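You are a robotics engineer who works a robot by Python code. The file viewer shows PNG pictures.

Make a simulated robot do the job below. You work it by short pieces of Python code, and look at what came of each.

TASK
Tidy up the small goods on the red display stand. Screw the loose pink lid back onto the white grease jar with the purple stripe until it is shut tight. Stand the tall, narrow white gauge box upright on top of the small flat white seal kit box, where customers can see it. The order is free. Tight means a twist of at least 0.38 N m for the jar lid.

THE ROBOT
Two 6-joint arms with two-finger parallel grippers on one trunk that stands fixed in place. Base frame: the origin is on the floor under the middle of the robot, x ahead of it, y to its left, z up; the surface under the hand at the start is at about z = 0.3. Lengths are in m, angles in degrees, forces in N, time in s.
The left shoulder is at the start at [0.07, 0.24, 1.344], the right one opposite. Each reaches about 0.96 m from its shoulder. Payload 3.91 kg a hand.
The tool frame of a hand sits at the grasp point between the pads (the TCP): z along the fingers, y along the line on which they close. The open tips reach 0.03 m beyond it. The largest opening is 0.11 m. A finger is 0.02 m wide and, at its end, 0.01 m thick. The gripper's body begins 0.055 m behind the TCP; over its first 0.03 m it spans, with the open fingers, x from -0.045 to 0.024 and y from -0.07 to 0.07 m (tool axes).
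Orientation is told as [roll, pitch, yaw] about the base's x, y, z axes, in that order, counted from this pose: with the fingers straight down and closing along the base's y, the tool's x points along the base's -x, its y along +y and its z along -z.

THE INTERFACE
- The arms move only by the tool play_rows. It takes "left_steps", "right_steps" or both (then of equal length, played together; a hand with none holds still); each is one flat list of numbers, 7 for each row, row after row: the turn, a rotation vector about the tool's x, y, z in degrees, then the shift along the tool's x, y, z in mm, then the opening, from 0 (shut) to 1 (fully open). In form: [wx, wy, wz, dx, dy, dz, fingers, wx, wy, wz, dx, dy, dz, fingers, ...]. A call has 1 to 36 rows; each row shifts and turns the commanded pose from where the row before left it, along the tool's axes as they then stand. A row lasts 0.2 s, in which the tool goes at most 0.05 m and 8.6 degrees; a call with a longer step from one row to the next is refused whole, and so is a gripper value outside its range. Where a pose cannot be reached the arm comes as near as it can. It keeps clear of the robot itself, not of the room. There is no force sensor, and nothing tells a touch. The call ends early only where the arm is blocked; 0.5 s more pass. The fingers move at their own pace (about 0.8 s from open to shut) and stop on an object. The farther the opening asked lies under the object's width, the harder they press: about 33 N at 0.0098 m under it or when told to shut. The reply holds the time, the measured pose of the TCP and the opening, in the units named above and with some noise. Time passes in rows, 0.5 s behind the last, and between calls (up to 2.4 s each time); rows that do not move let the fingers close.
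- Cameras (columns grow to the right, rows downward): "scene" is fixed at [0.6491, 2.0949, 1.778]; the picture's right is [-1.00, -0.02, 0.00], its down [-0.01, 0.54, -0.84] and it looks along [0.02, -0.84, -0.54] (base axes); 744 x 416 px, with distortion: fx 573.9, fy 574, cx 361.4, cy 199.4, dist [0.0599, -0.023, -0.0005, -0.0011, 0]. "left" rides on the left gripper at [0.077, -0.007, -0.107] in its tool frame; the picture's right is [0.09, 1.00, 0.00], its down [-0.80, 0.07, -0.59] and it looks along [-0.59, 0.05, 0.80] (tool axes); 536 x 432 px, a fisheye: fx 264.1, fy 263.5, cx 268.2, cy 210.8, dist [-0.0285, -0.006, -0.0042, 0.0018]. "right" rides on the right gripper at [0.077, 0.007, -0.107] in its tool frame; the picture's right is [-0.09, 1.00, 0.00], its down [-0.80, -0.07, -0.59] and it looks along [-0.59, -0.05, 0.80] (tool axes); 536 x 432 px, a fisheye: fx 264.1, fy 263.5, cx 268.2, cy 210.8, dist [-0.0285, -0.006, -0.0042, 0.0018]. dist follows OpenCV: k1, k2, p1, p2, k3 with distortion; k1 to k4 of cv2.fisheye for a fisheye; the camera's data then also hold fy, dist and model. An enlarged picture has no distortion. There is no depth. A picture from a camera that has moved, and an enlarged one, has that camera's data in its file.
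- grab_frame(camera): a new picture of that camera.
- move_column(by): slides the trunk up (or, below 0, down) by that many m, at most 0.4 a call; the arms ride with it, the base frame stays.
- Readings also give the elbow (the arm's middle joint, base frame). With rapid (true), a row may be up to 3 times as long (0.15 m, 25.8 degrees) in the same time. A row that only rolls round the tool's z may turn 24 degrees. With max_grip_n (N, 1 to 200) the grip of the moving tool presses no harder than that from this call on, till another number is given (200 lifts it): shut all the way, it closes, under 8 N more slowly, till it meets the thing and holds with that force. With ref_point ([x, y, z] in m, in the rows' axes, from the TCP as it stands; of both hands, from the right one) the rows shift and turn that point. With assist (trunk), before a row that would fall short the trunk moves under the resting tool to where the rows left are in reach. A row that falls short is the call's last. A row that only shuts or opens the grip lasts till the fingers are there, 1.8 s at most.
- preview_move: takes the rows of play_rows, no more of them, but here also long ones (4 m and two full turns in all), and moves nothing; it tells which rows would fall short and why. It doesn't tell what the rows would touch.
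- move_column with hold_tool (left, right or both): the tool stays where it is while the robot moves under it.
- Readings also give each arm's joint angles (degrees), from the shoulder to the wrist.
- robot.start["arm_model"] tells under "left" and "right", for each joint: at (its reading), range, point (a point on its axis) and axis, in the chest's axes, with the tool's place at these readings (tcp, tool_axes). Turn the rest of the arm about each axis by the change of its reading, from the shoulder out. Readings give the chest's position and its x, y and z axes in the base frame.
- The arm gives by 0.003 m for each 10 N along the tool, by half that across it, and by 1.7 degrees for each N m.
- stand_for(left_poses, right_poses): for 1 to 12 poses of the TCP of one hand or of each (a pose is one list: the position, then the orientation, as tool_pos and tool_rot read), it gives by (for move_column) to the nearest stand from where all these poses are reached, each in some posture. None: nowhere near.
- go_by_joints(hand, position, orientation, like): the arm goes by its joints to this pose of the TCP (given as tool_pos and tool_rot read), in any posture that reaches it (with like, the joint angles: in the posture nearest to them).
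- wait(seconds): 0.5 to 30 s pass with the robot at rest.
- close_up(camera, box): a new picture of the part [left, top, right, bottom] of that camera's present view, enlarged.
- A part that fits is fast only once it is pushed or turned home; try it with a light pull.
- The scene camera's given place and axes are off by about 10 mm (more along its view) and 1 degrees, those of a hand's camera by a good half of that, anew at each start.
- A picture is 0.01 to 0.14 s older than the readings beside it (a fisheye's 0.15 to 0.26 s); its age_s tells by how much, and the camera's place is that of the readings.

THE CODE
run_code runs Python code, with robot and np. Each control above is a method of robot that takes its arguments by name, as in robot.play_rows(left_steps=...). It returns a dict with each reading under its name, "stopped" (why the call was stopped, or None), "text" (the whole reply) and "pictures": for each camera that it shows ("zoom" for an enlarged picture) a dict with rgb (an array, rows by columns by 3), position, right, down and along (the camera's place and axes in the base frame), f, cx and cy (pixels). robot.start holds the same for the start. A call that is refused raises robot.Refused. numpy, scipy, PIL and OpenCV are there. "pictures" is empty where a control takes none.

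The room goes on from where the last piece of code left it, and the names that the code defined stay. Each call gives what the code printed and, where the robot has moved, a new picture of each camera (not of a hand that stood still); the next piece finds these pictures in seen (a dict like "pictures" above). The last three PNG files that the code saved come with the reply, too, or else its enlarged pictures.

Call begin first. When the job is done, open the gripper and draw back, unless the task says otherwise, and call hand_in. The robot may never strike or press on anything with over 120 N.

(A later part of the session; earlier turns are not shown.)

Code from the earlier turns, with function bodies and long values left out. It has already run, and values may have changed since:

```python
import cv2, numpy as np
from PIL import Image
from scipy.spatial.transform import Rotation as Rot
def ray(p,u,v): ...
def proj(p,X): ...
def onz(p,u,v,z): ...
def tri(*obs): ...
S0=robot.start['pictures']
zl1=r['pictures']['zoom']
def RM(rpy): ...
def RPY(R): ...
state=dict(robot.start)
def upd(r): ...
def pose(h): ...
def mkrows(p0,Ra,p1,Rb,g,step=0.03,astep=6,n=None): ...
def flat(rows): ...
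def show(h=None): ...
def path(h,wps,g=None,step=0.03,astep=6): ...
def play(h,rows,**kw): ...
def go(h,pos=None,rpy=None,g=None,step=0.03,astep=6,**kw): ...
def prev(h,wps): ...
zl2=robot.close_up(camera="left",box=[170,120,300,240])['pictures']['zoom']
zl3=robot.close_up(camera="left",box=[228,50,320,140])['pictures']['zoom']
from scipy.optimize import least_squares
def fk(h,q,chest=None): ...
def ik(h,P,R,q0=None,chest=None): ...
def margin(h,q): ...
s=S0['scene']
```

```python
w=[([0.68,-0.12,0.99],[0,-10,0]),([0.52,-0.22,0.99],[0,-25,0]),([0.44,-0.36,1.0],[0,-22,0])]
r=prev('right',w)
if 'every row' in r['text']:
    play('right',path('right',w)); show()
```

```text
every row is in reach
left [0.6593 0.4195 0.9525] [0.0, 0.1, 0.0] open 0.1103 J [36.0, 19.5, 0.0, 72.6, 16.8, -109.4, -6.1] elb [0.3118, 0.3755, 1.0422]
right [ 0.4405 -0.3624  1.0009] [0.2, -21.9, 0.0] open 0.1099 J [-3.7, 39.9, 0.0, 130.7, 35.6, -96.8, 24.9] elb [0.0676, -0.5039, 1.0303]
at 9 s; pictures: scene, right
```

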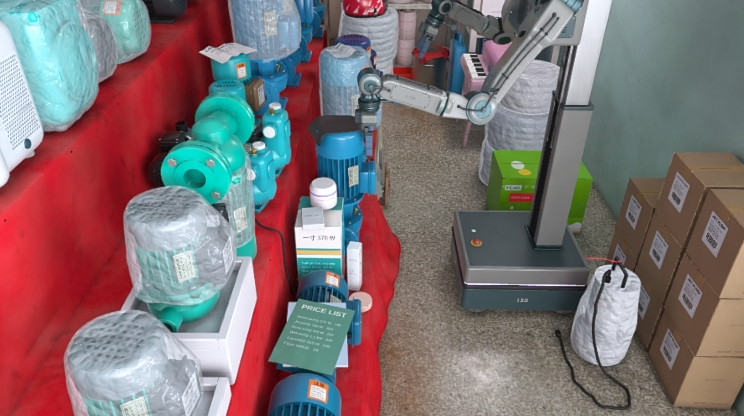

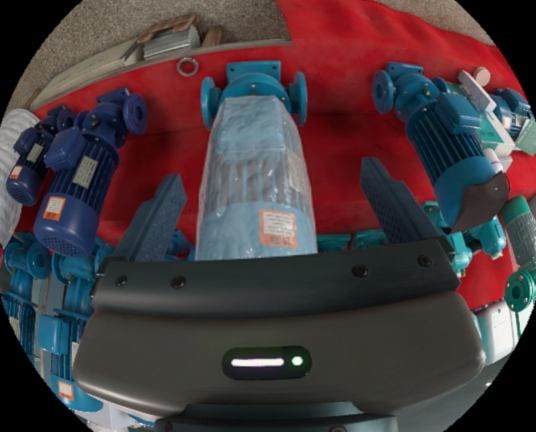

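```python
views=[]
def snap(h='left',tag=''):
    p=robot.grab_frame(camera=h)['pictures'][h]
    p=dict(p); p['tool']=pose(h); p['tag']=tag; p['hand']=h; views.append(p); return p
for p,t in ((S0['left'],(np.array(robot.start['left_tool_pos']),RM(robot.start['left_tool_rot']))),):
    p=dict(p); p['tool']=t; p['hand']='left'; p['tag']='start'; views.append(p)
snap('left','high')
go('left',[0.62,0.50,0.97],[0,-30,-28])
snap('left','tilt high')
r=upd(robot.move_column(by=-0.2)); print(r['text'])
snap('left','tilt low')
```

```text
left [0.6186 0.5006 0.9692] [0.2, -29.8, -28.1] open 0.1103 J [17.6, 42.0, 0.0, 85.9, 56.1, -78.6, -30.3] elb [0.1819, 0.5117, 1.0574]
time_s: 14.2
left_tool_pos: [0.6181, 0.5017, 0.7694]
left_tool_rot: [0.2, -29.9, -28.1]
left_opening: 0.1103
left_joint angles: [17.6, 41.8, 0.0, 85.8, 56.0, -78.4, -30.5]
left_elbow: [0.1848, 0.5105, 0.8577]
right_tool_pos: [0.4383, -0.3614, 0.8018]
right_tool_rot: [0.2, -21.9, 0.1]
right_opening: 0.1099
right_joint angles: [-3.9, 39.8, 0.0, 130.5, 35.4, -96.5, 24.7]
right_elbow: [0.0686, -0.5033, 0.8333]
trunk travel left (down, up): [-0.639, 0.301]
chest position: [0.0024, 0.0009, 1.1455]
chest axes: [[1.0, 0.0, -0.0018], [0.0, 1.0, -0.0003], [0.0018, 0.0003, 1.0]]
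at 14 s; pictures: scene, right, left
```

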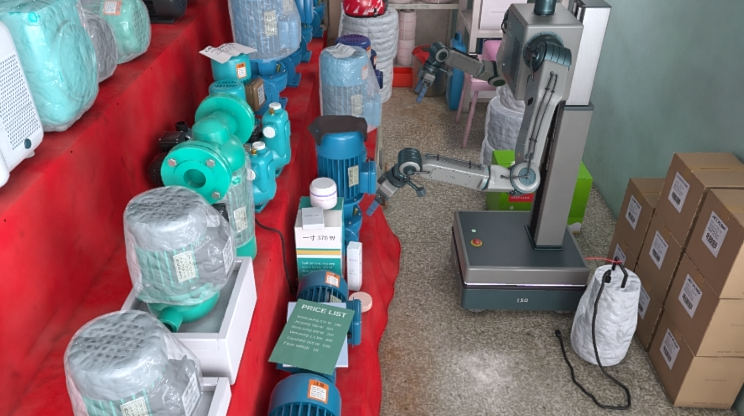

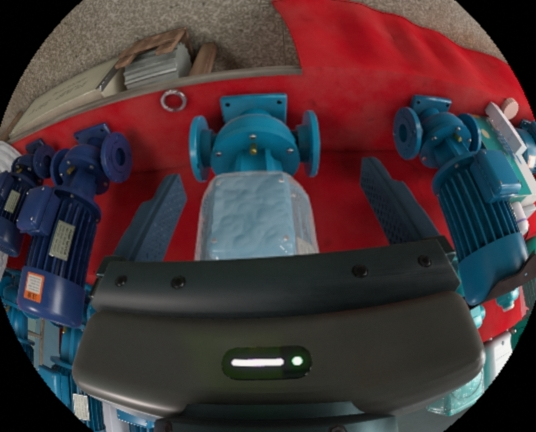

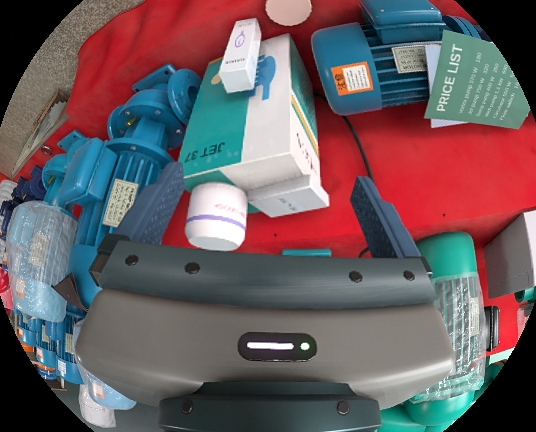

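```python
ws=[([0.68,0.42,0.82],[0,-20,-25]),([0.74,0.42,0.82],[0,0,-25]),([0.78,0.46,0.82],[0,0,-65]),([0.74,0.46,0.82],[-15,0,-10]),([0.70,0.42,0.82],[0,-10,25]),([0.70,0.45,0.80],[15,0,0]),([0.62,0.42,0.72],[0,-40,-10]),([0.60,0.52,0.66],[0,0,-28])]
q=None
for P,o in ws:
    a=ik('left',P,o,q0=q); q=a[0]; print(a)
for P,o in ws:
    r=robot.preview_move(left_steps=flat(path('left',[(P,o)],step=0.05,astep=8.5)))
    if 'every row' not in r['text']: print('skip',P,r['text']); continue
    play('left',path('left',[(P,o)],step=0.04,astep=7)); upd(robot.wait(seconds=0.5)); snap('left',str(P)); show('left')
Image.fromarray(np.vstack([np.hstack([v['rgb'] for v in views[i:i+4]]) for i in range(len(views)-8,len(views),4)])).save('views.png')
```

```text
(array([ 34.1,  25.8,   0. ,  81.8,  33.5, -99. , -25.9]), 0.0, array([0.293, 0.417, 0.853]))
(array([  53.1,   16.4,    0. ,   52.4,   10.3, -106.5,  -35.3]), 0.0, array([0.395, 0.354, 0.927]))
(array([ 65.6,  17.5,   0. ,  27.5,   7.2, -94.1, -80.5]), 0.0, array([0.433, 0.361, 1.004]))
(array([  60.1,   22.2,    0. ,   35.6,   24.7, -104.4,  -25.5]), 0.0, array([0.408, 0.393, 0.976]))
(array([  41.1,   18.5,    0. ,   74. ,   12.1, -106.4,   18.2]), 0.0, array([0.34 , 0.369, 0.867]))
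(array([  44.3,   16.2,    0. ,   64.8,   -3.2, -107.4,  -12.2]), 0.0, array([0.358, 0.353, 0.879]))
(array([  9.2,  30.3,   0. ,  94.5,  36.4, -63.4,  -8.3]), 0.0, array([0.145, 0.445, 0.801]))
(array([ 27. ,  29.1,   0. ,  65.2,  25.9, -95. , -39.8]), 0.0, array([0.249, 0.438, 0.837]))
left [0.682  0.4187 0.8191] [0.0, -20.4, -25.2] open 0.1103 J [33.9, 25.8, 0.0, 82.6, 33.8, -99.0, -25.8] elb [0.2929, 0.4172, 0.8542]
left [0.7388 0.4198 0.8198] [-0.2, 0.0, -24.8] open 0.1103 J [52.4, 16.5, 0.0, 54.5, 10.6, -107.7, -34.6] elb [0.3929, 0.3559, 0.9236]
left [0.7807 0.4614 0.8196] [-0.2, 0.5, -64.8] open 0.1103 J [64.5, 17.5, 0.0, 30.4, 7.1, -95.9, -80.0] elb [0.4319, 0.3655, 0.9986]
left [0.7405 0.4597 0.8212] [-15.1, -0.2, -10.1] open 0.1103 J [58.7, 22.5, 0.0, 39.1, 25.6, -105.9, -24.6] elb [0.4051, 0.3961, 0.9645]
left [0.6986 0.4201 0.8207] [0.0, -10.1, 24.9] open 0.1103 J [40.6, 18.7, 0.0, 75.5, 12.4, -107.1, 18.4] elb [0.3389, 0.3729, 0.8644]
left [0.6998 0.4493 0.7998] [14.7, 0.0, 0.1] open 0.1103 J [43.9, 16.3, 0.0, 66.0, -2.9, -108.0, -12.1] elb [0.3568, 0.357, 0.8745]
left [0.6198 0.4215 0.7186] [0.5, -40.0, -10.3] open 0.1103 J [8.7, 30.6, 0.0, 95.3, 36.1, -63.3, -8.0] elb [0.1422, 0.4493, 0.8008]
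left [0.6017 0.5195 0.6617] [-0.3, 0.0, -28.3] open 0.1103 J [26.7, 29.3, 0.0, 66.3, 26.3, -95.7, -39.6] elb [0.2488, 0.4389, 0.8352]
at 33 s; pictures: scene, left
```

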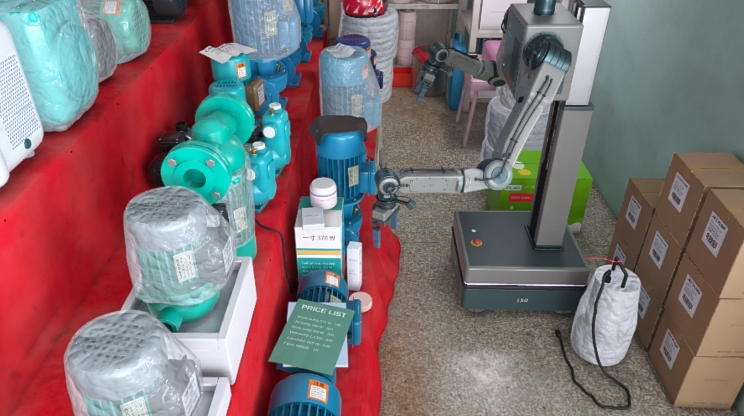

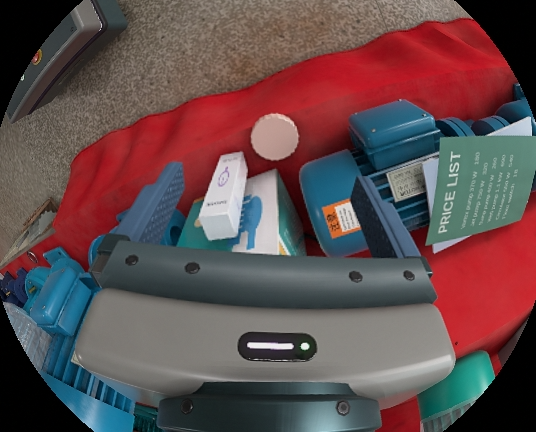

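View /workdir/runs/start0/views.png

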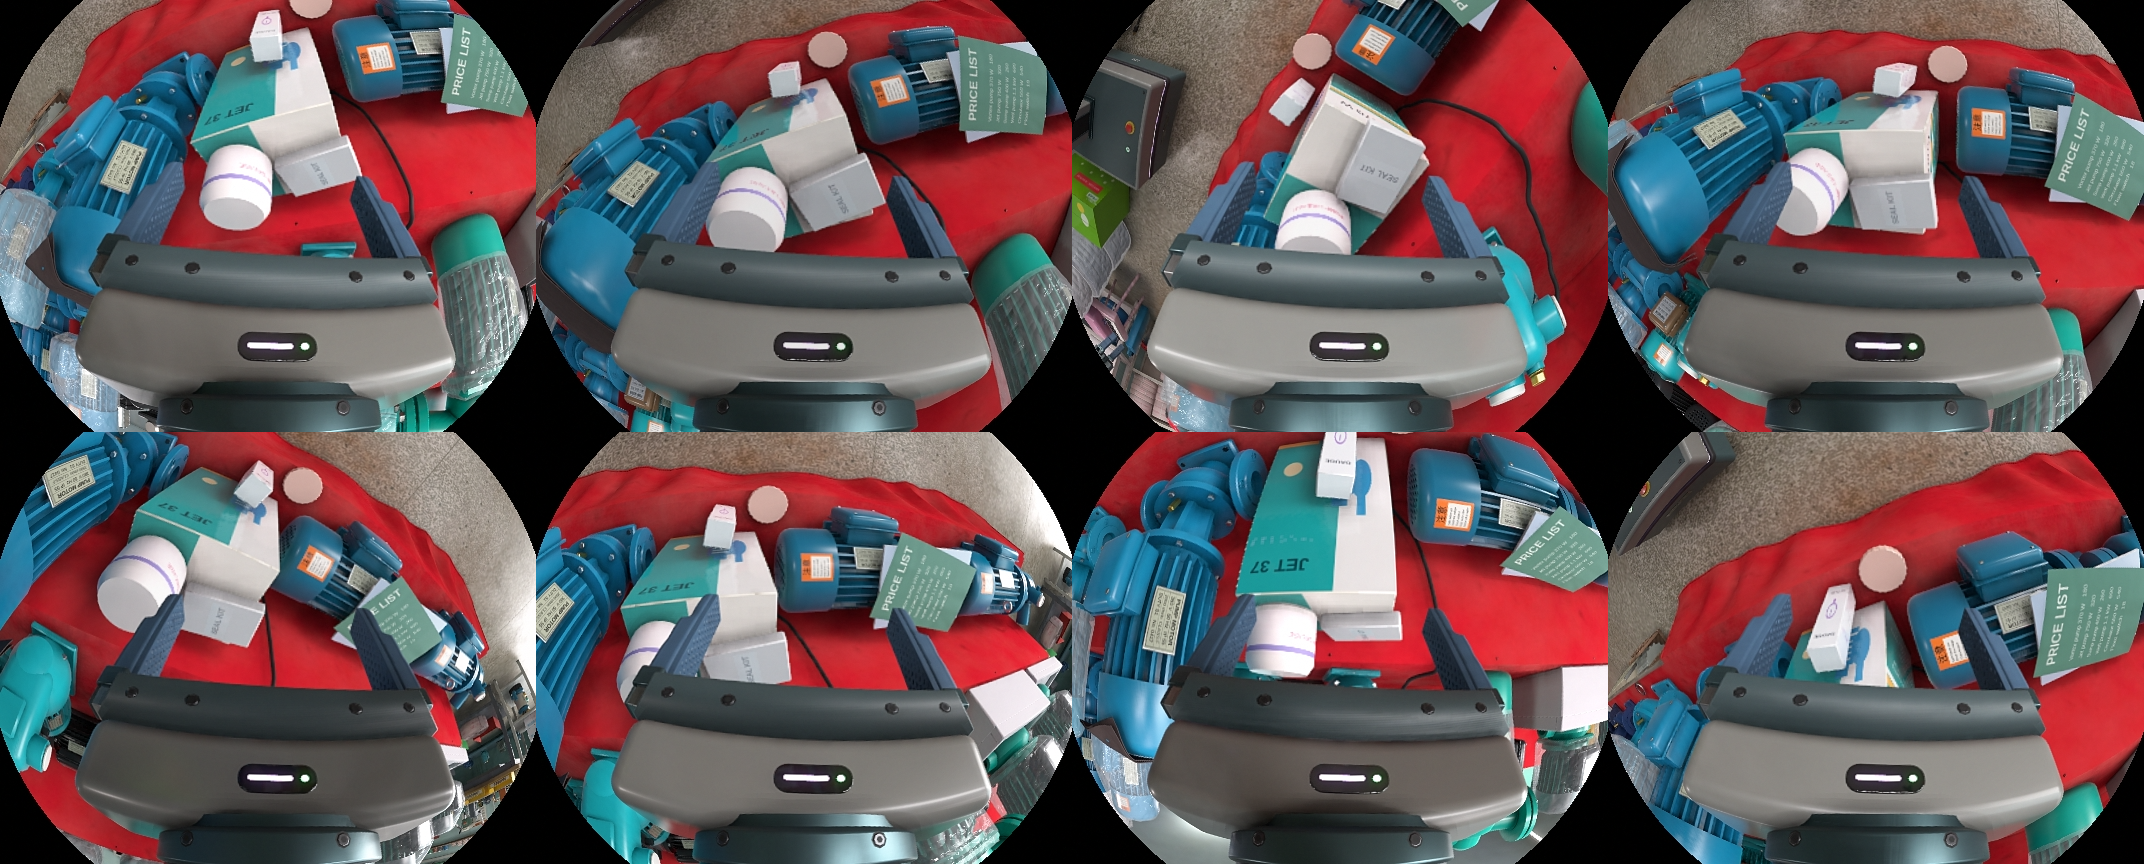

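```python
def camR(p):
    M=np.array([p['right'],p['down'],p['along']],float).T
    U,_,Vt=np.linalg.svd(M); return U@Vt
def dirs(p,uv):
    uv=np.atleast_2d(np.array(uv,float)); fx=p['f']; fy=p.get('fy',fx)
    xd=(uv[:,0]-p['cx'])/fx; yd=(uv[:,1]-p['cy'])/fy
    if p.get('model')=='fisheye':
        td=np.hypot(xd,yd); t=td.copy(); k=p['dist']
        for _ in range(20): t=td/(1+k[0]*t**2+k[1]*t**4+k[2]*t**6+k[3]*t**8)
        s=np.sin(t)/np.maximum(td,1e-9); return np.c_[xd*s,yd*s,np.cos(t)]
    d=np.c_[xd,yd,np.ones(len(xd))]; return d/np.linalg.norm(d,axis=1)[:,None]
mask=np.zeros((432,536),np.uint8); cv2.circle(mask,(268,211),272,255,-1)
cv2.fillPoly(mask,[np.array([(165,155),(192,155),(192,200),(172,238),(360,250),(345,170),(375,168),(440,255),(465,340),(465,432),(65,432),(65,330),(90,245),(120,210)])],0)
sift=cv2.SIFT_create(contrastThreshold=0.02)
def feats(p,mask=mask):
    g=cv2.cvtColor(np.array(p['rgb']).astype(np.uint8),cv2.COLOR_RGB2GRAY); g=cv2.resize(g,None,fx=2,fy=2,interpolation=cv2.INTER_CUBIC)
    k,d=sift.detectAndCompute(g,cv2.resize(mask,None,fx=2,fy=2,interpolation=cv2.INTER_NEAREST))
    uv=(np.array([x.pt for x in k])-0.25+0.5)/2-0.5
    return uv,d
def matches(V,mask=mask):
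    F=[feats(p,mask) for p in V]; bf=cv2.BFMatcher(); M=[]
    for i in range(len(V)):
        for j in range(i+1,len(V)):
            m=[a for a,b in bf.knnMatch(F[i][1],F[j][1],k=2) if a.distance<0.75*b.distance]
            if not m: continue
            a=dirs(V[i],F[i][0][[x.queryIdx for x in m]]); b=dirs(V[j],F[j][0][[x.trainIdx for x in m]])
            A=a@camR(V[i]).T; B=b@camR(V[j]).T; t=V[j]['position']-V[i]['position']
            n=np.cross(t,A); n/=np.linalg.norm(n,axis=1)[:,None]; e=np.abs((n*B).sum(1))
            ok=e<0.04
            if ok.sum()>5: M.append((i,j,a[ok],b[ok]))
    return M
def calib(V,M,sp=0.0006,sr=0.12):
    n=len(V); Rs=[camR(p) for p in V]; Ps=[np.array(p['position'],float) for p in V]
    def res(x):
        dR=Rot.from_rotvec(np.radians(x[:3])).as_matrix(); dt=x[3:6]/1000; y=x[6:].reshape(n,6)
        R=[Rs[i]@dR@Rot.from_rotvec(np.radians(y[i,:3])).as_matrix() for i in range(n)]
        P=[Ps[i]+Rs[i]@dt+y[i,3:]/1000 for i in range(n)]
        out=[]
        for i,j,a,b in M:
            A=a@R[i].T;B=b@R[j].T;t=P[j]-P[i];t=t/np.linalg.norm(t)
            n1=np.cross(t,A);n2=np.cross(t,B)
            e=(n1*B).sum(1)/np.sqrt((n1**2).sum(1)+(n2**2).sum(1))*264/0.4
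            out.append(np.sign(e)*np.sqrt(np.log1p(e**2)))
        return np.concatenate(out+[(y[:,:3]/sr).ravel(),(y[:,3:]/1000/sp).ravel(),x[:3]/1.0,x[3:6]/6])
    s=least_squares(res,np.zeros(6+6*n))
    cov=np.linalg.inv(s.jac.T@s.jac)
    print('cal',s.x[:6],'sd',np.sqrt(np.diag(cov))[:6],'cost0',np.mean(res(np.zeros(6+6*n))**2),np.mean(s.fun**2))
    return s.x
V=[v for v in views if v['hand']=='left']; M=matches(V); print(len(M),sum(len(m[2]) for m in M))
xl=calib(V,M); print(xl[6:].reshape(-1,6).round(2))
```

```text
66 25631
cal [-0.2856 -0.407   0.0349  1.682  -0.1977 -8.895 ] sd [0.0647 0.0751 0.0749 0.5528 0.5875 0.6817] cost0 0.8938038689171708 0.3001696854562325
[[-0.03  0.06 -0.   -0.07 -0.18 -0.36]
 [-0.08 -0.09  0.11 -0.07  0.08  0.57]
 [ 0.06  0.13 -0.03 -0.17 -0.21  0.8 ]
 [-0.07 -0.03 -0.01  0.3  -0.35  0.34]
 [ 0.12  0.02  0.03 -0.34  0.12 -1.22]
 [-0.    0.1  -0.07  1.62  0.64  0.02]
 [-0.15 -0.01  0.05 -1.02  0.01 -0.13]
 [ 0.05 -0.11 -0.01 -0.21 -0.28 -0.35]
 [-0.    0.02 -0.02 -0.14 -0.16 -0.08]
 [-0.05 -0.03  0.05 -0.31 -0.54  0.27]
 [ 0.13  0.01 -0.07  0.04  0.46 -0.36]
 [ 0.   -0.07 -0.02  0.36  0.39  0.5 ]]
at 33 s; pictures: none, as the robot has not moved
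```

```python
CAL={'left':xl[:6].copy(),'right':np.zeros(6)}
def fix(p,h='left',extra=None):
    q=dict(p); x=CAL[h]; R=camR(p); P=np.array(p['position'],float)+R@x[3:6]/1000
    R=R@Rot.from_rotvec(np.radians(x[:3])).as_matrix()
    if extra is not None:
        R=R@Rot.from_rotvec(np.radians(extra[:3])).as_matrix(); P=P+extra[3:]/1000
    q['position']=P; q['right'],q['down'],q['along']=R.T; return q
FV=[fix(v,'left',xl[6:].reshape(-1,6)[i]) for i,v in enumerate(V)]
a,b,c=fix(zl1),fix(zl3),fix(zl2)
print('gauge top',[tri((a,*u),(b,*v))[0] for u,v in [((85,429),(111,381)),((101,357),(135,277)),((193,375),(233,309)),((178,447),(206,410))]])
print('gauge base',tri((a,240,183),(b,237,233)),tri((a,167,162),(b,164,208)))
print('lid',tri((a,363,198),(b,365,236)))
def zoom(h,box):
    z=robot.close_up(camera=h,box=box)['pictures']['zoom']; z=fix(z,h) if h!='scene' else z
    return z
z5=zoom('left',[235,95,315,175]); z6=zoom('left',[185,145,285,245])
def crop(p,X,half=45,sc=6):
    u,v=proj(p,X); M=np.array([[sc,0,-(u-half)*sc],[0,sc,-(v-half)*sc]],float)
    return cv2.warpAffine(np.array(p['rgb']).astype(np.uint8),M,(2*half*sc,2*half*sc),flags=cv2.INTER_CUBIC),M
def circ(c,r,n=60): t=np.linspace(0,2*np.pi,n); return np.array(c)+r*np.c_[np.cos(t),np.sin(t),0*t]
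def draw(im,p,pts,M=None,col=(0,255,0),dots=True):
    for X in pts:
        uv=proj(p,X)
        if M is not None: uv=M@np.r_[uv,1]
        if np.all(np.abs(uv)<5000): cv2.circle(im,tuple(int(round(x*16)) for x in uv),20,col,-1,cv2.LINE_AA,4)
ims=[]
for i in (1,4,5,7,8,10):
    im,Mx=crop(FV[i],[0.825,0.315,0.67],55,5)
    draw(im,FV[i],circ([0.825,0.315,0.705],0.037),Mx); draw(im,FV[i],circ([0.825,0.315,0.68],0.048),Mx,(255,0,0)); ims.append(im)
Image.fromarray(np.vstack([np.hstack(ims[:3]),np.hstack(ims[3:])])).save('jar.png')
```

```text
gauge top [array([0.7246, 0.3681, 0.5042]), array([0.6809, 0.378 , 0.5058]), array([0.6908, 0.42  , 0.5012]), array([0.7349, 0.4115, 0.5   ])]
gauge base (array([0.6905, 0.4204, 0.3098]), [0.0008252542287303344, 0.0008252542287303332]) (array([0.6817, 0.3788, 0.3079]), [0.0009375772659481489, 0.0009375772659481449])
lid (array([0.6832, 0.4909, 0.3297]), [0.0011902453706257403, 0.0011902453706257136])
at 33 s; pictures: jar.png
```

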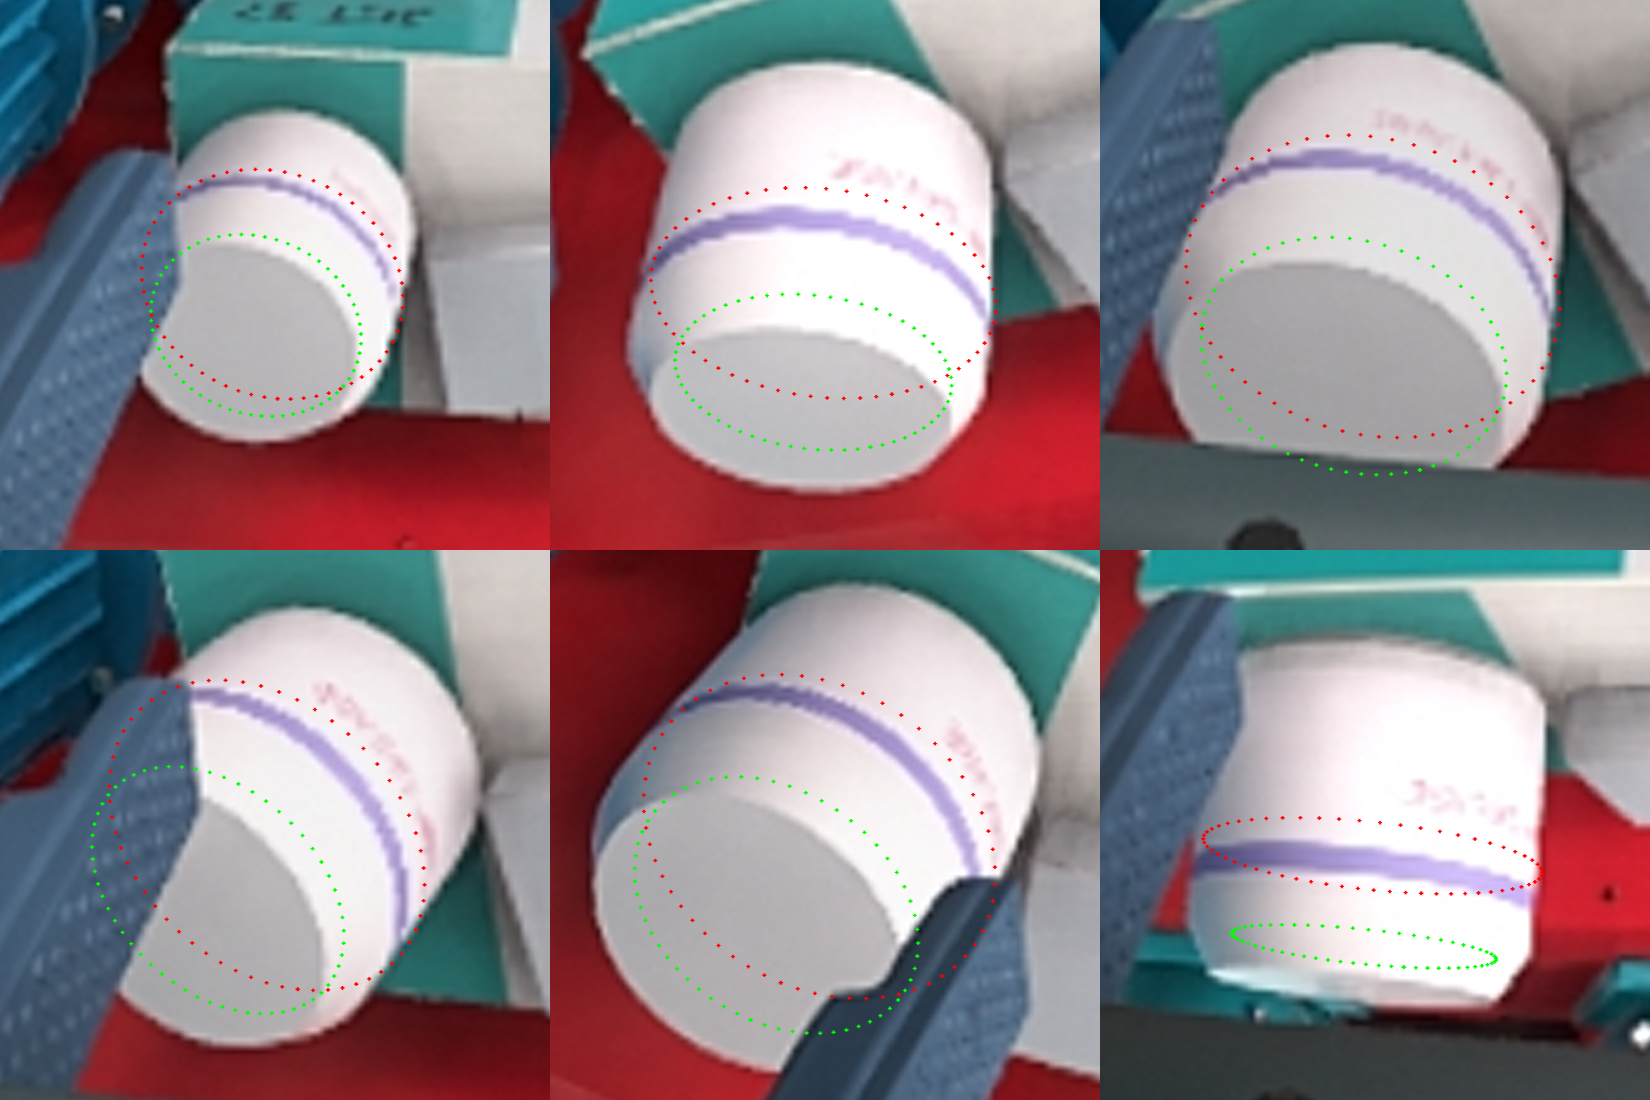

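```python
def fitcirc(obs,x0):
    # obs: list of (cam, uv array)
    def f(x):
        out=[]
        for p,uv in obs:
            C=np.array([proj(p,X) for X in circ(x[:3],x[3],120)])
            for q in uv:
                a=C[:-1];d=C[1:]-a;t=np.clip(((q-a)*d).sum(1)/(d*d).sum(1),0,1); e=q-(a+t[:,None]*d)
                k=np.argmin((e**2).sum(1)); out.append(np.sign(d[k,0]*e[k,1]-d[k,1]*e[k,0])*np.linalg.norm(e[k]))
        return np.array(out)
    s=least_squares(f,x0,x_scale=0.001,loss='soft_l1',f_scale=0.5); print('fit',s.x,'rms',np.sqrt(np.mean(s.fun**2)).round(2)); return s.x
cl={1:((0,0),[(205,243),(280,260),(340,310),(357,360),(340,415),(260,442),(180,420)]),
4:((550,0),[(780,326),(880,347),(940,395),(952,425),(900,478),(820,491),(720,469),(655,410),(680,350)]),
5:((1100,0),[(1300,261),(1400,282),(1480,345),(1505,410),(1200,300),(1167,360)]),
7:((0,550),[(220,808),(290,865),(323,950),(300,1020),(230,1046),(150,1022)]),
8:((550,550),[(700,793),(800,825),(880,910),(620,815),(594,880),(640,990),(740,1058)]),
10:((1100,550),[(1207,968),(1497,1001)])}
obs=[]
for i,(o,pts) in cl.items():
    _,Mx=crop(FV[i],[0.825,0.315,0.67],55,5); obs.append((FV[i],(np.array(pts,float)-o-Mx[:,2])/5))
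jt=fitcirc(obs,[0.825,0.312,0.715,0.038])
ims=[]
for i in (1,4,5,7,8,10):
    im,Mx=crop(FV[i],[0.825,0.315,0.67],55,5)
    draw(im,FV[i],circ(jt[:3],jt[3]),Mx); draw(im,FV[i],circ(jt[:3]-[0,0,0.015],0.048),Mx,(255,0,0)); draw(im,FV[i],circ(jt[:3]-[0,0,0.085],0.048),Mx,(0,0,255)); ims.append(im)
Image.fromarray(np.vstack([np.hstack(ims[:3]),np.hstack(ims[3:])])).save('jar.png')
ims=[]
for i in (0,1,5,6,8,11):
    im,Mx=crop(FV[i],[0.683,0.491,0.32],30,9)
    draw(im,FV[i],circ([0.683,0.491,0.33],0.044),Mx); ims.append(im)
Image.fromarray(np.vstack([np.hstack(ims[:3]),np.hstack(ims[3:])])).save('lid.png')
```

```text
fit [0.8258 0.3121 0.7158 0.0399] rms 0.52
at 33 s; pictures: jar.png, lid.png
```

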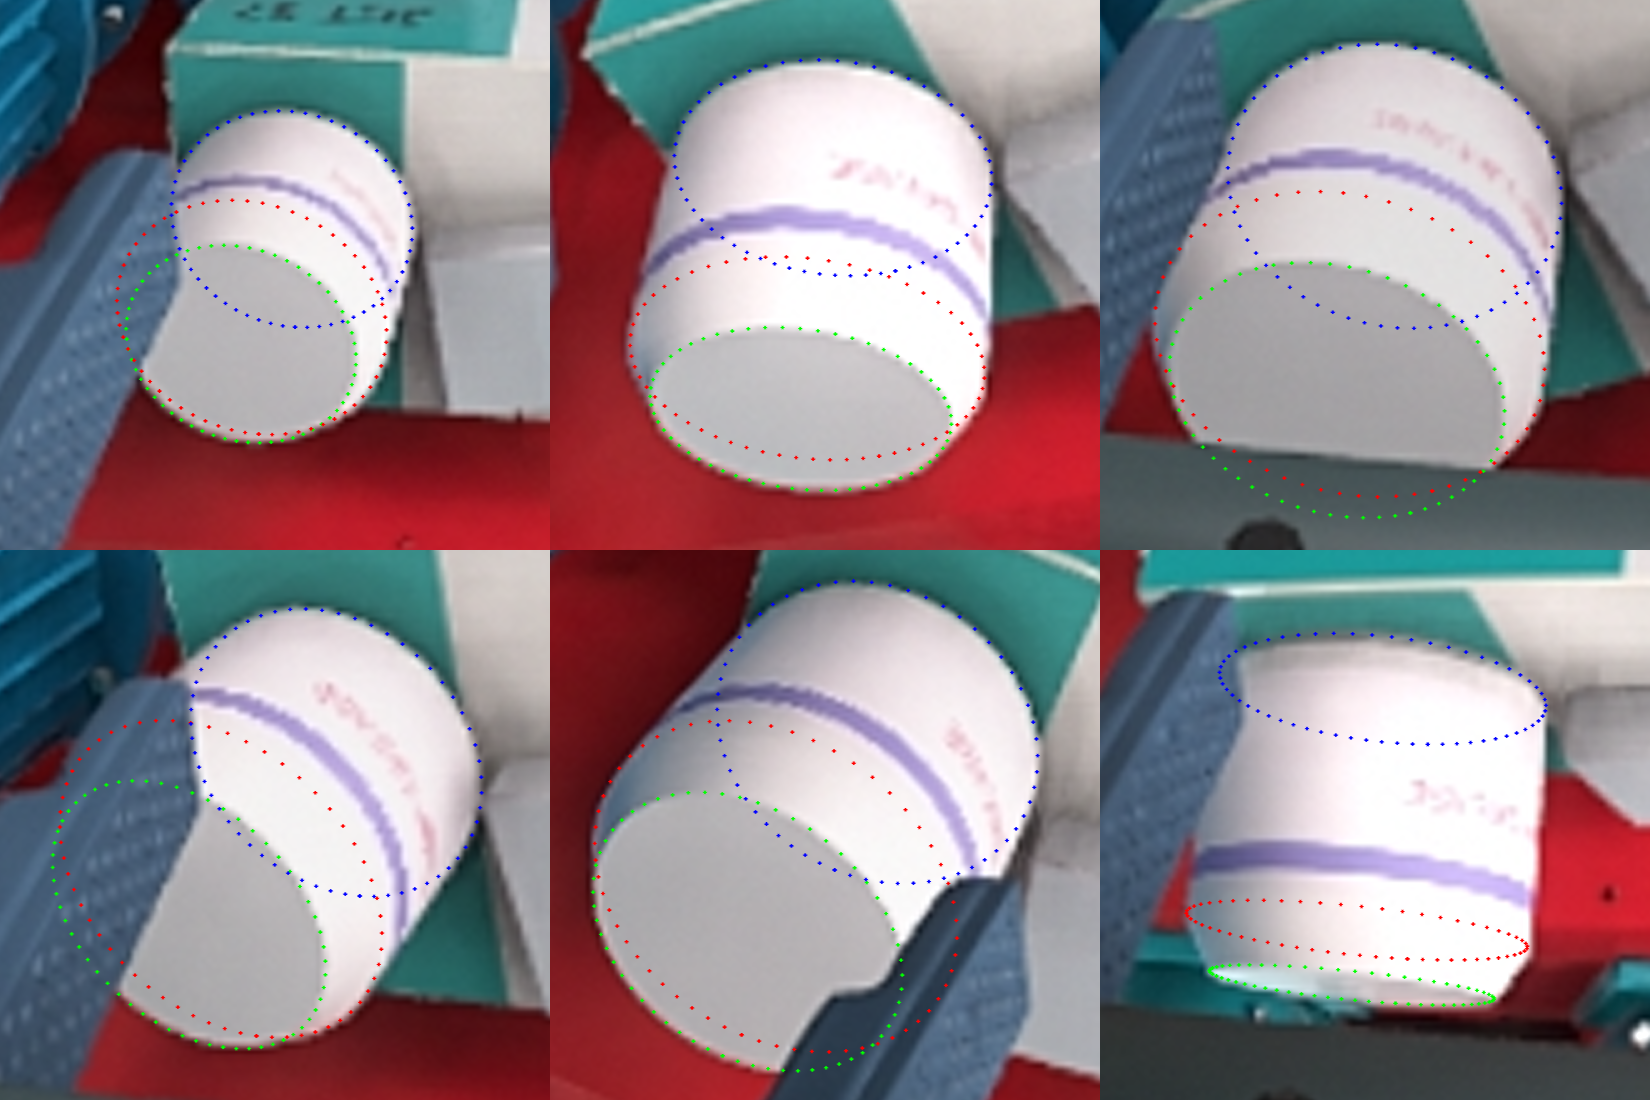

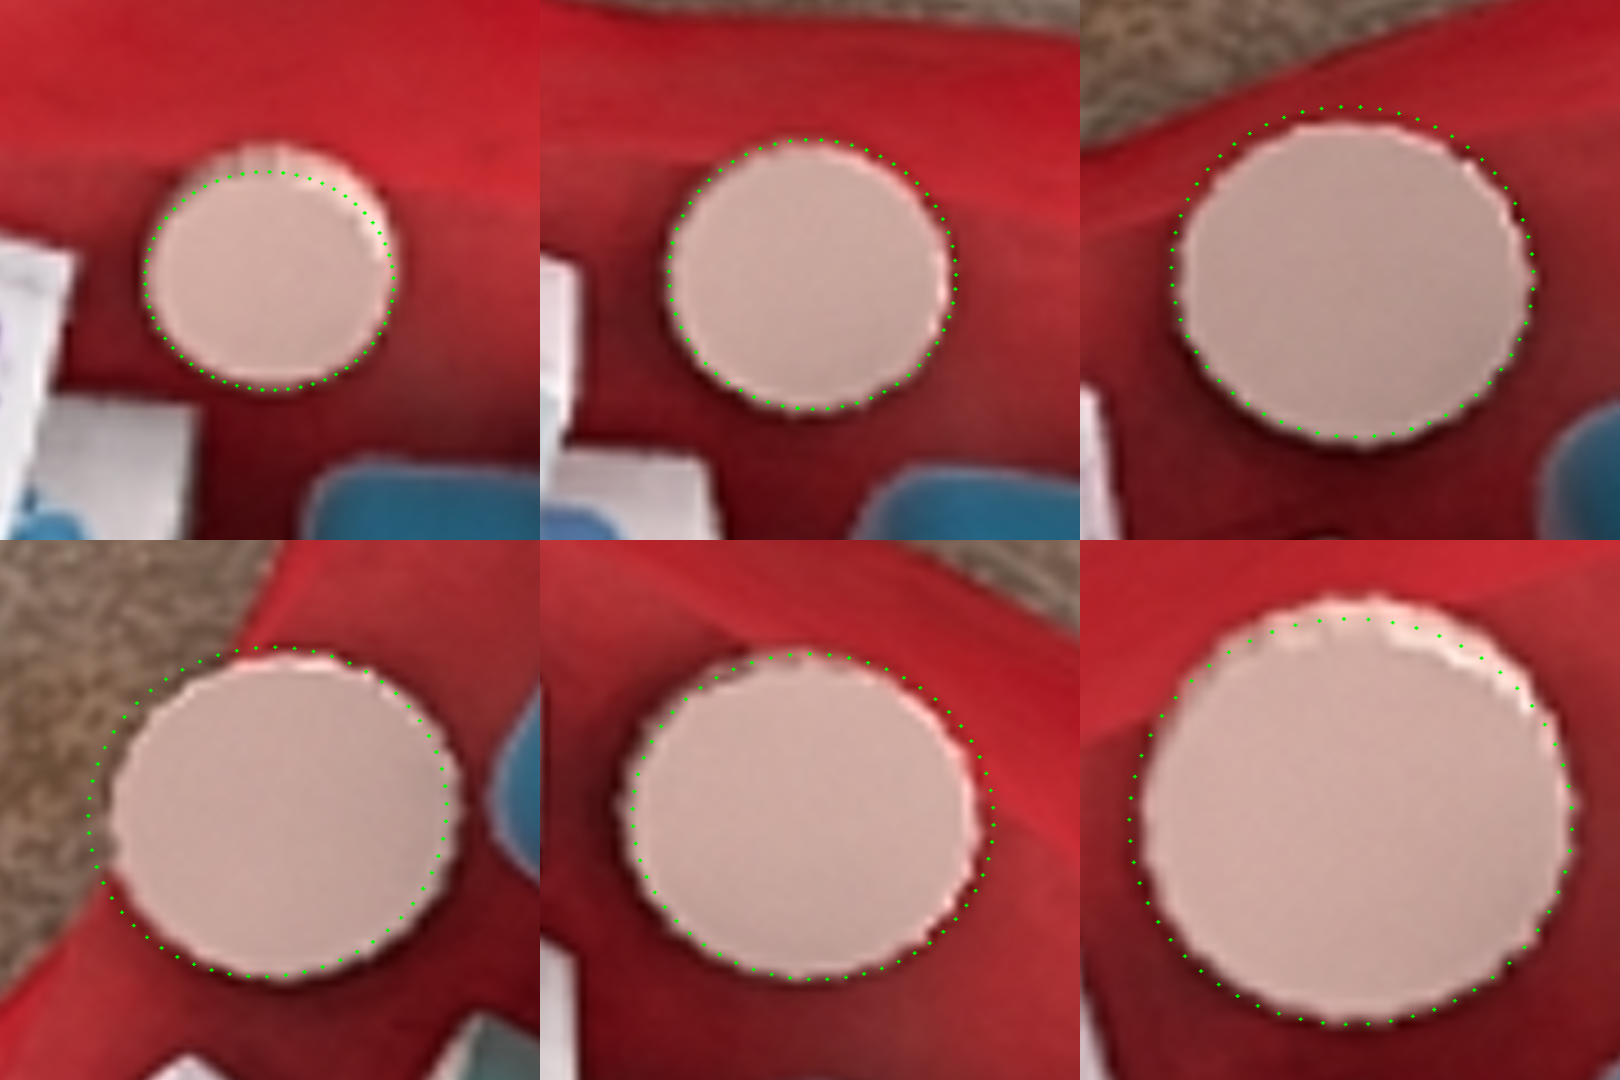

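```python
def projv(p,X):
    d=(np.atleast_2d(X)-p['position'])@np.array([p['right'],p['down'],p['along']]).T
    fx=p['f']; fy=p.get('fy',fx)
    if p.get('model')=='fisheye':
        r=np.hypot(d[:,0],d[:,1]); t=np.arctan2(r,d[:,2]); k=p['dist']
        td=t*(1+k[0]*t**2+k[1]*t**4+k[2]*t**6+k[3]*t**8); xy=d[:,:2]*(td/r)[:,None]
    else: xy=d[:,:2]/d[:,2:]
    return xy*[fx,fy]+[p['cx'],p['cy']]
def lidoutline(p,X,half,sc):
    im,Mx=crop(p,X,half,sc); f=im.astype(float)
    g=f[...,1]; c=g[half*sc-5:half*sc+5,half*sc-5:half*sc+5].mean()
    m=((g>0.58*c)&(f[...,0]>f[...,1]*1.02)).astype(np.uint8)
    m=cv2.morphologyEx(m,cv2.MORPH_OPEN,np.ones((5,5)))
    n,lab=cv2.connectedComponents(m); m=(lab==lab[half*sc,half*sc]).astype(np.uint8)
    cs,_=cv2.findContours(m,cv2.RETR_EXTERNAL,cv2.CHAIN_APPROX_NONE); c=max(cs,key=len)[:,0].astype(float)
    return ((c-Mx[:,2])/sc)[::max(1,len(c)//60)]
def hull_res(C,uv):
    H=cv2.convexHull(C.astype(np.float32))[:,0].astype(float); a=H; d=np.roll(H,-1,0)-a
    n=np.c_[d[:,1],-d[:,0]]/np.linalg.norm(d,axis=1)[:,None]
    if ((H.mean(0)-a)*n).sum(1).mean()>0: n=-n
    return ((uv[:,None]-a[None])*n[None]).sum(2).max(1)
def support_res(C,uv):
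    t=np.linspace(0,2*np.pi,90,endpoint=False); n=np.c_[np.cos(t),np.sin(t)]
    return (uv@n.T-(C@n.T).max(0)).max(1)
def fitlid(obs,x0):
    def f(x):
        P=np.vstack([circ(x[:3],x[3],120),circ(x[:3]-[0,0,x[4]],x[3],120)])
        return np.concatenate([support_res(projv(p,P),uv)*w for p,uv,w in obs])
    s=least_squares(f,x0,x_scale=0.001,loss='soft_l1',f_scale=0.4); print('lid',s.x,np.sqrt(np.mean(s.fun**2)).round(2)); return s.x
lobs=[(FV[i],lidoutline(FV[i],[0.685,0.491,0.32],30,6),1) for i in (0,1,5,7,8,9,11)]
lx=fitlid(lobs,[0.685,0.491,0.33,0.043,0.02])
ims=[]
for i in (0,1,5,6,8,11):
    im,Mx=crop(FV[i],[0.683,0.491,0.32],30,9)
    draw(im,FV[i],circ(lx[:3],lx[3]),Mx); draw(im,FV[i],circ(lx[:3]-[0,0,lx[4]],lx[3]),Mx,(0,0,255)); ims.append(im)
Image.fromarray(np.vstack([np.hstack(ims[:3]),np.hstack(ims[3:])])).save('lid.png')
Image.fromarray(np.hstack([z5['rgb'],z6['rgb']])).save('z56.png')
```

```text
lid [0.6861 0.4913 0.3223 0.0432 0.02  ] 0.28
at 33 s; pictures: lid.png, z56.png
```

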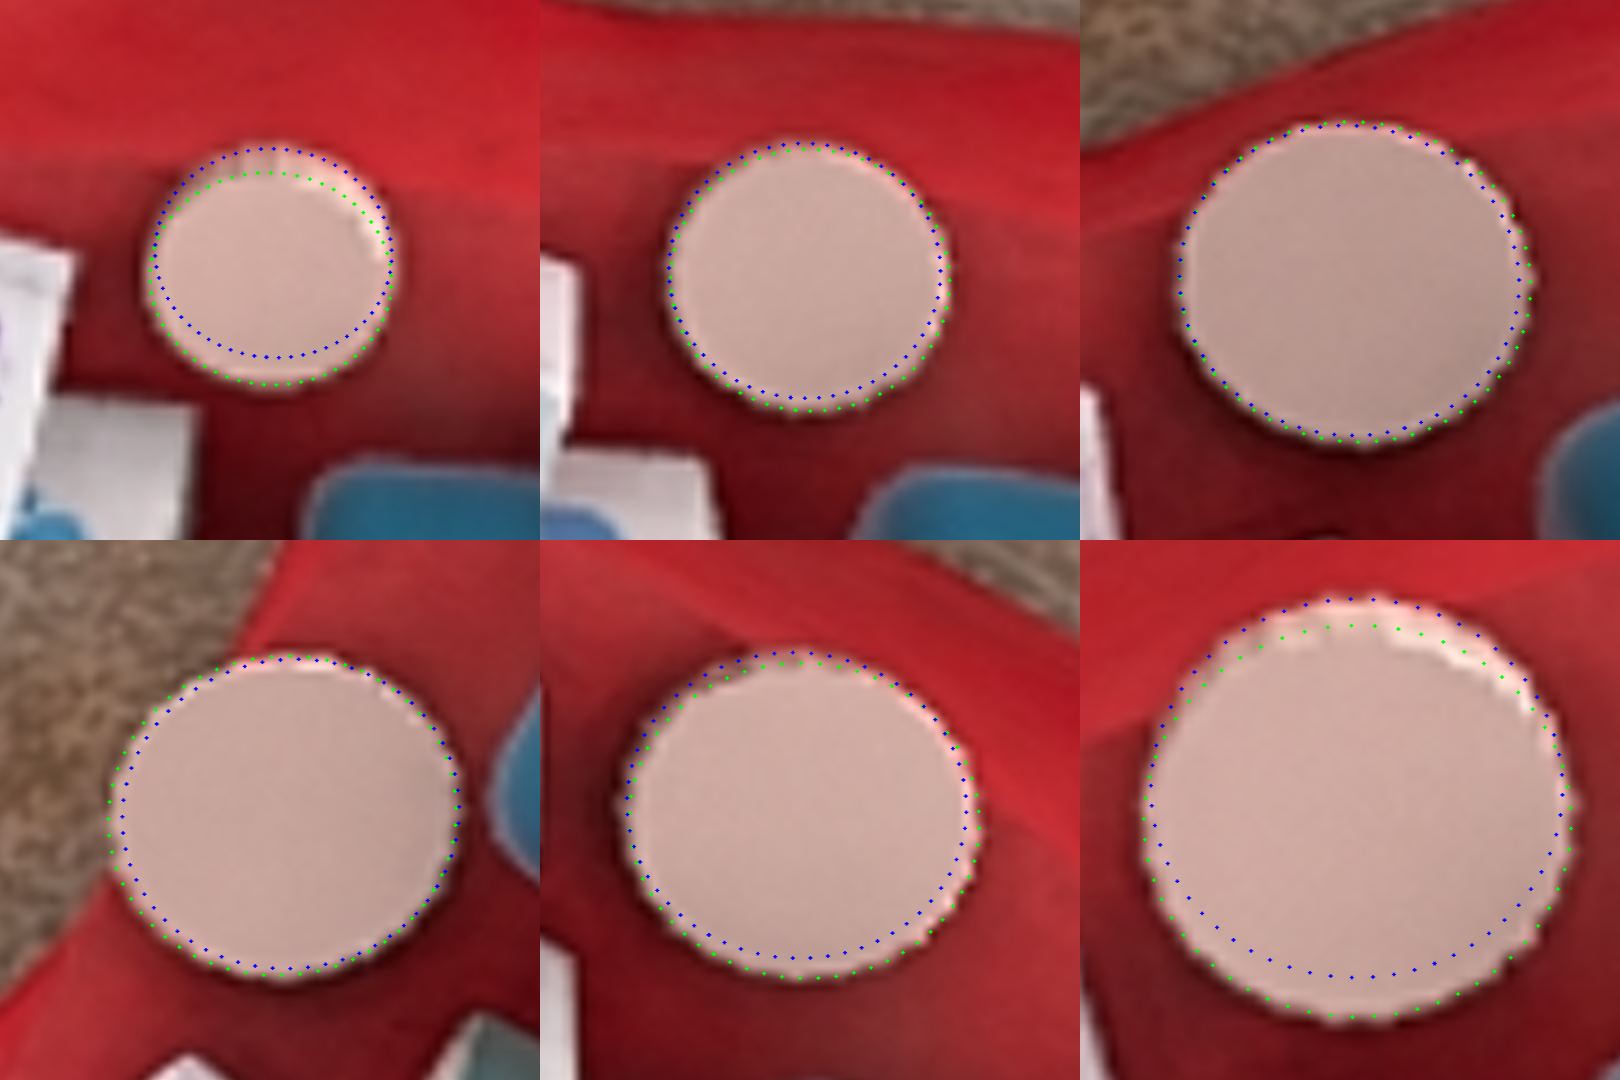

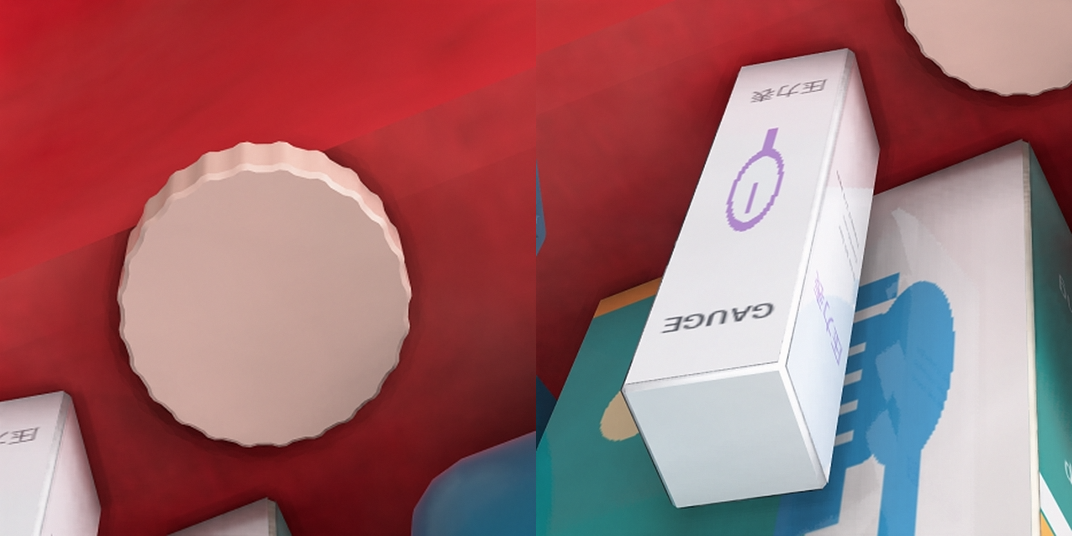

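```python
go('left',[0.585,0.545,0.73],[0,-28,-28])
r=upd(robot.move_column(by=-0.265)); show(); print(state['chest position'])
```

```text
left [0.5842 0.5454 0.7298] [0.0, -28.0, -27.9] open 0.1103 J [11.8, 46.3, 0.0, 82.2, 61.2, -72.9, -35.1] elb [0.1448, 0.5372, 0.8727]
left [0.5842 0.5451 0.4649] [-0.1, -28.0, -27.9] open 0.1103 J [11.8, 46.5, 0.0, 82.3, 61.4, -73.1, -34.9] elb [0.1446, 0.5409, 0.6062]
right [ 0.4383 -0.361   0.5356] [0.2, -21.9, 0.1] open 0.1099 J [-3.7, 39.7, 0.0, 130.5, 35.5, -96.8, 24.7] elb [0.0713, -0.5007, 0.5641]
[0.0026, 0.0015, 0.8794]
at 38 s; pictures: scene, right, left
```

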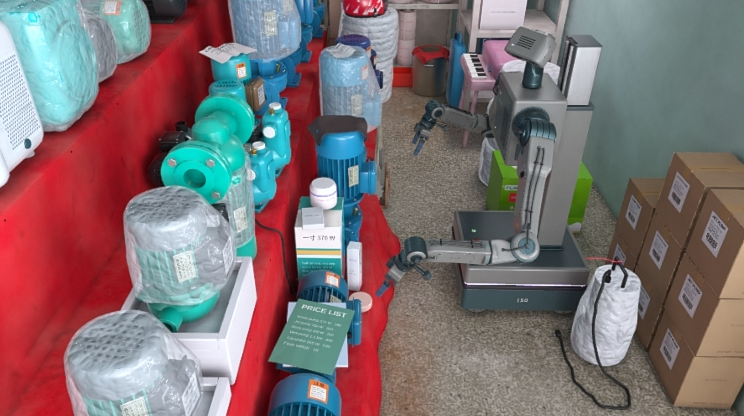

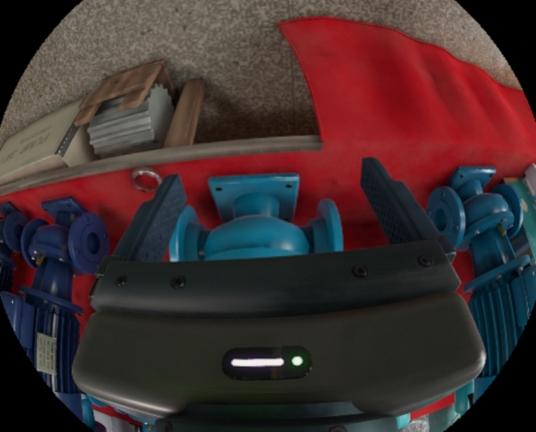

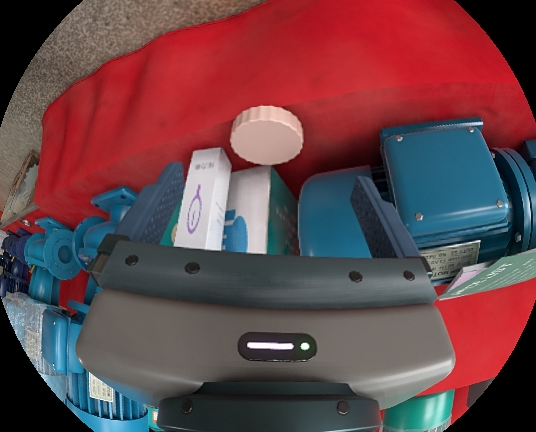

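```python
pA=fix(snap('left','pre lid'))
oL=[0,-28,-28]; aL=RM(oL)[:,2]
def lid_tcp(lx):
    zb=lx[2]-lx[4]; ztcp=zb+0.0025+0.01*np.sin(np.radians(28))-0.03*aL[2]
    s=(ztcp-(zb+0.012))/(-aL[2]); return np.r_[lx[:2]-s*aL[:2],ztcp]
G=lid_tcp(lx); print(G)
go('left',G-0.055*aL,oL,step=0.02)
pB=fix(snap('left','pre lid2'))
lobs2=lobs+[(pA,lidoutline(pA,[0.686,0.491,0.315],55,4),1),(pB,lidoutline(pB,[0.686,0.491,0.315],75,3),1)]
lx2=fitlid(lobs2,lx)
ims=[]
for p in (pA,pB):
    im,Mx=crop(p,[0.686,0.491,0.315],80,5)
    draw(im,p,circ(lx2[:3],lx2[3]),Mx); draw(im,p,circ(lx2[:3]-[0,0,lx2[4]],lx2[3]),Mx,(0,0,255)); ims.append(im)
Image.fromarray(np.hstack(ims)).save('lid.png')
```

```text
[0.6759 0.4967 0.336 ]
left [0.6525 0.5103 0.3851] [-0.1, -28.0, -27.9] open 0.1103 J [23.1, 32.1, 0.0, 63.9, 48.6, -69.9, -44.8] elb [0.224, 0.4577, 0.5669]
lid [0.6861 0.4913 0.3233 0.043  0.0197] 0.42
at 40 s; pictures: scene, left, lid.png
```

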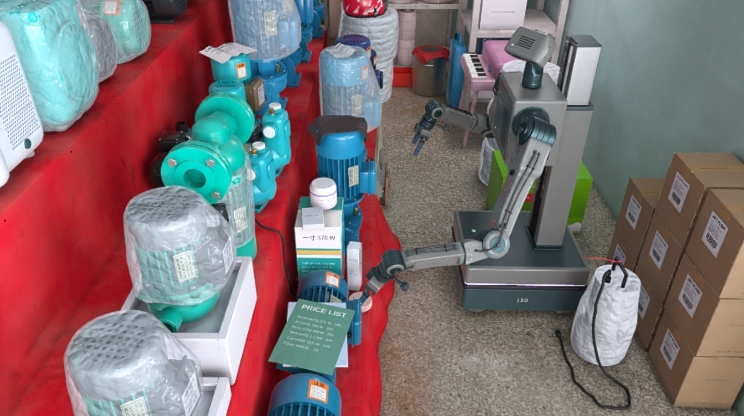

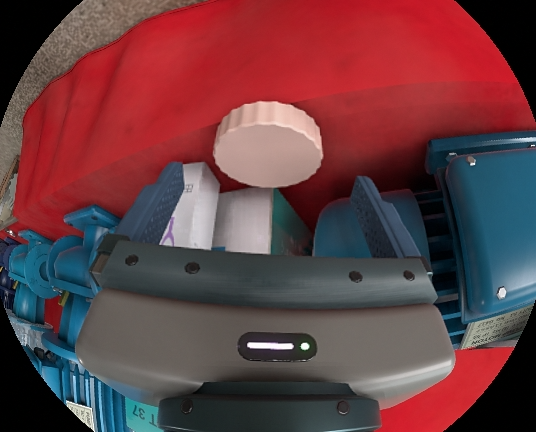

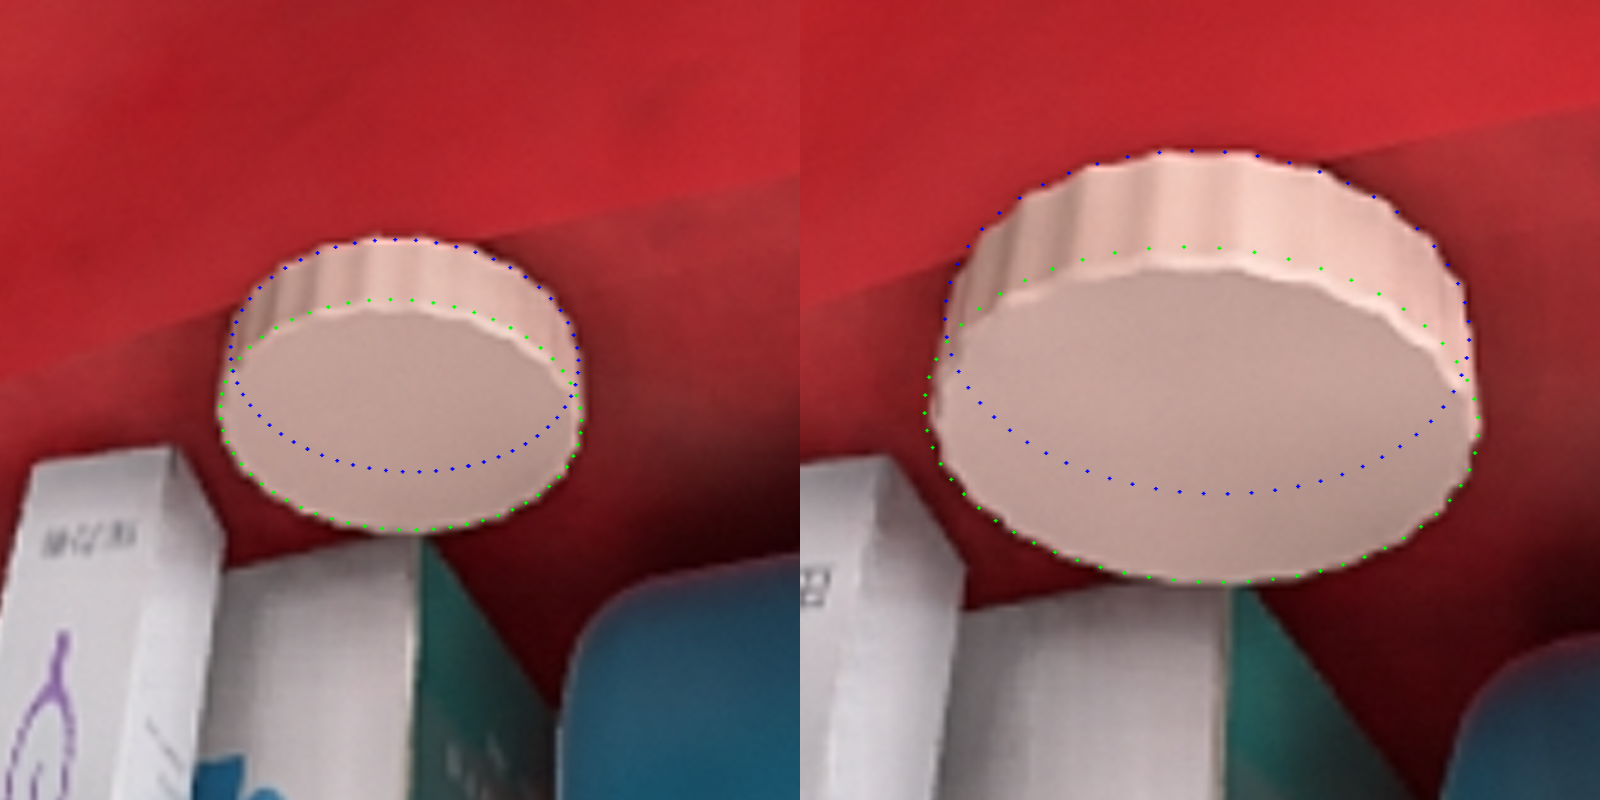

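```python
lx=lx2; G=lid_tcp(lx); print(G)
go('left',G,oL,g=0.95,step=0.01)
zc=robot.close_up(camera="scene",box=[335,255,415,325])
```

```text
[0.6759 0.4967 0.3373]
left [0.6764 0.4966 0.3349] [0.3, -27.7, -28.1] open 0.105 J [27.8, 27.2, 0.0, 51.9, 45.1, -63.9, -50.7] elb [0.2583, 0.4275, 0.5687]
at 41 s; pictures: scene, left, 074_zoom.png
```

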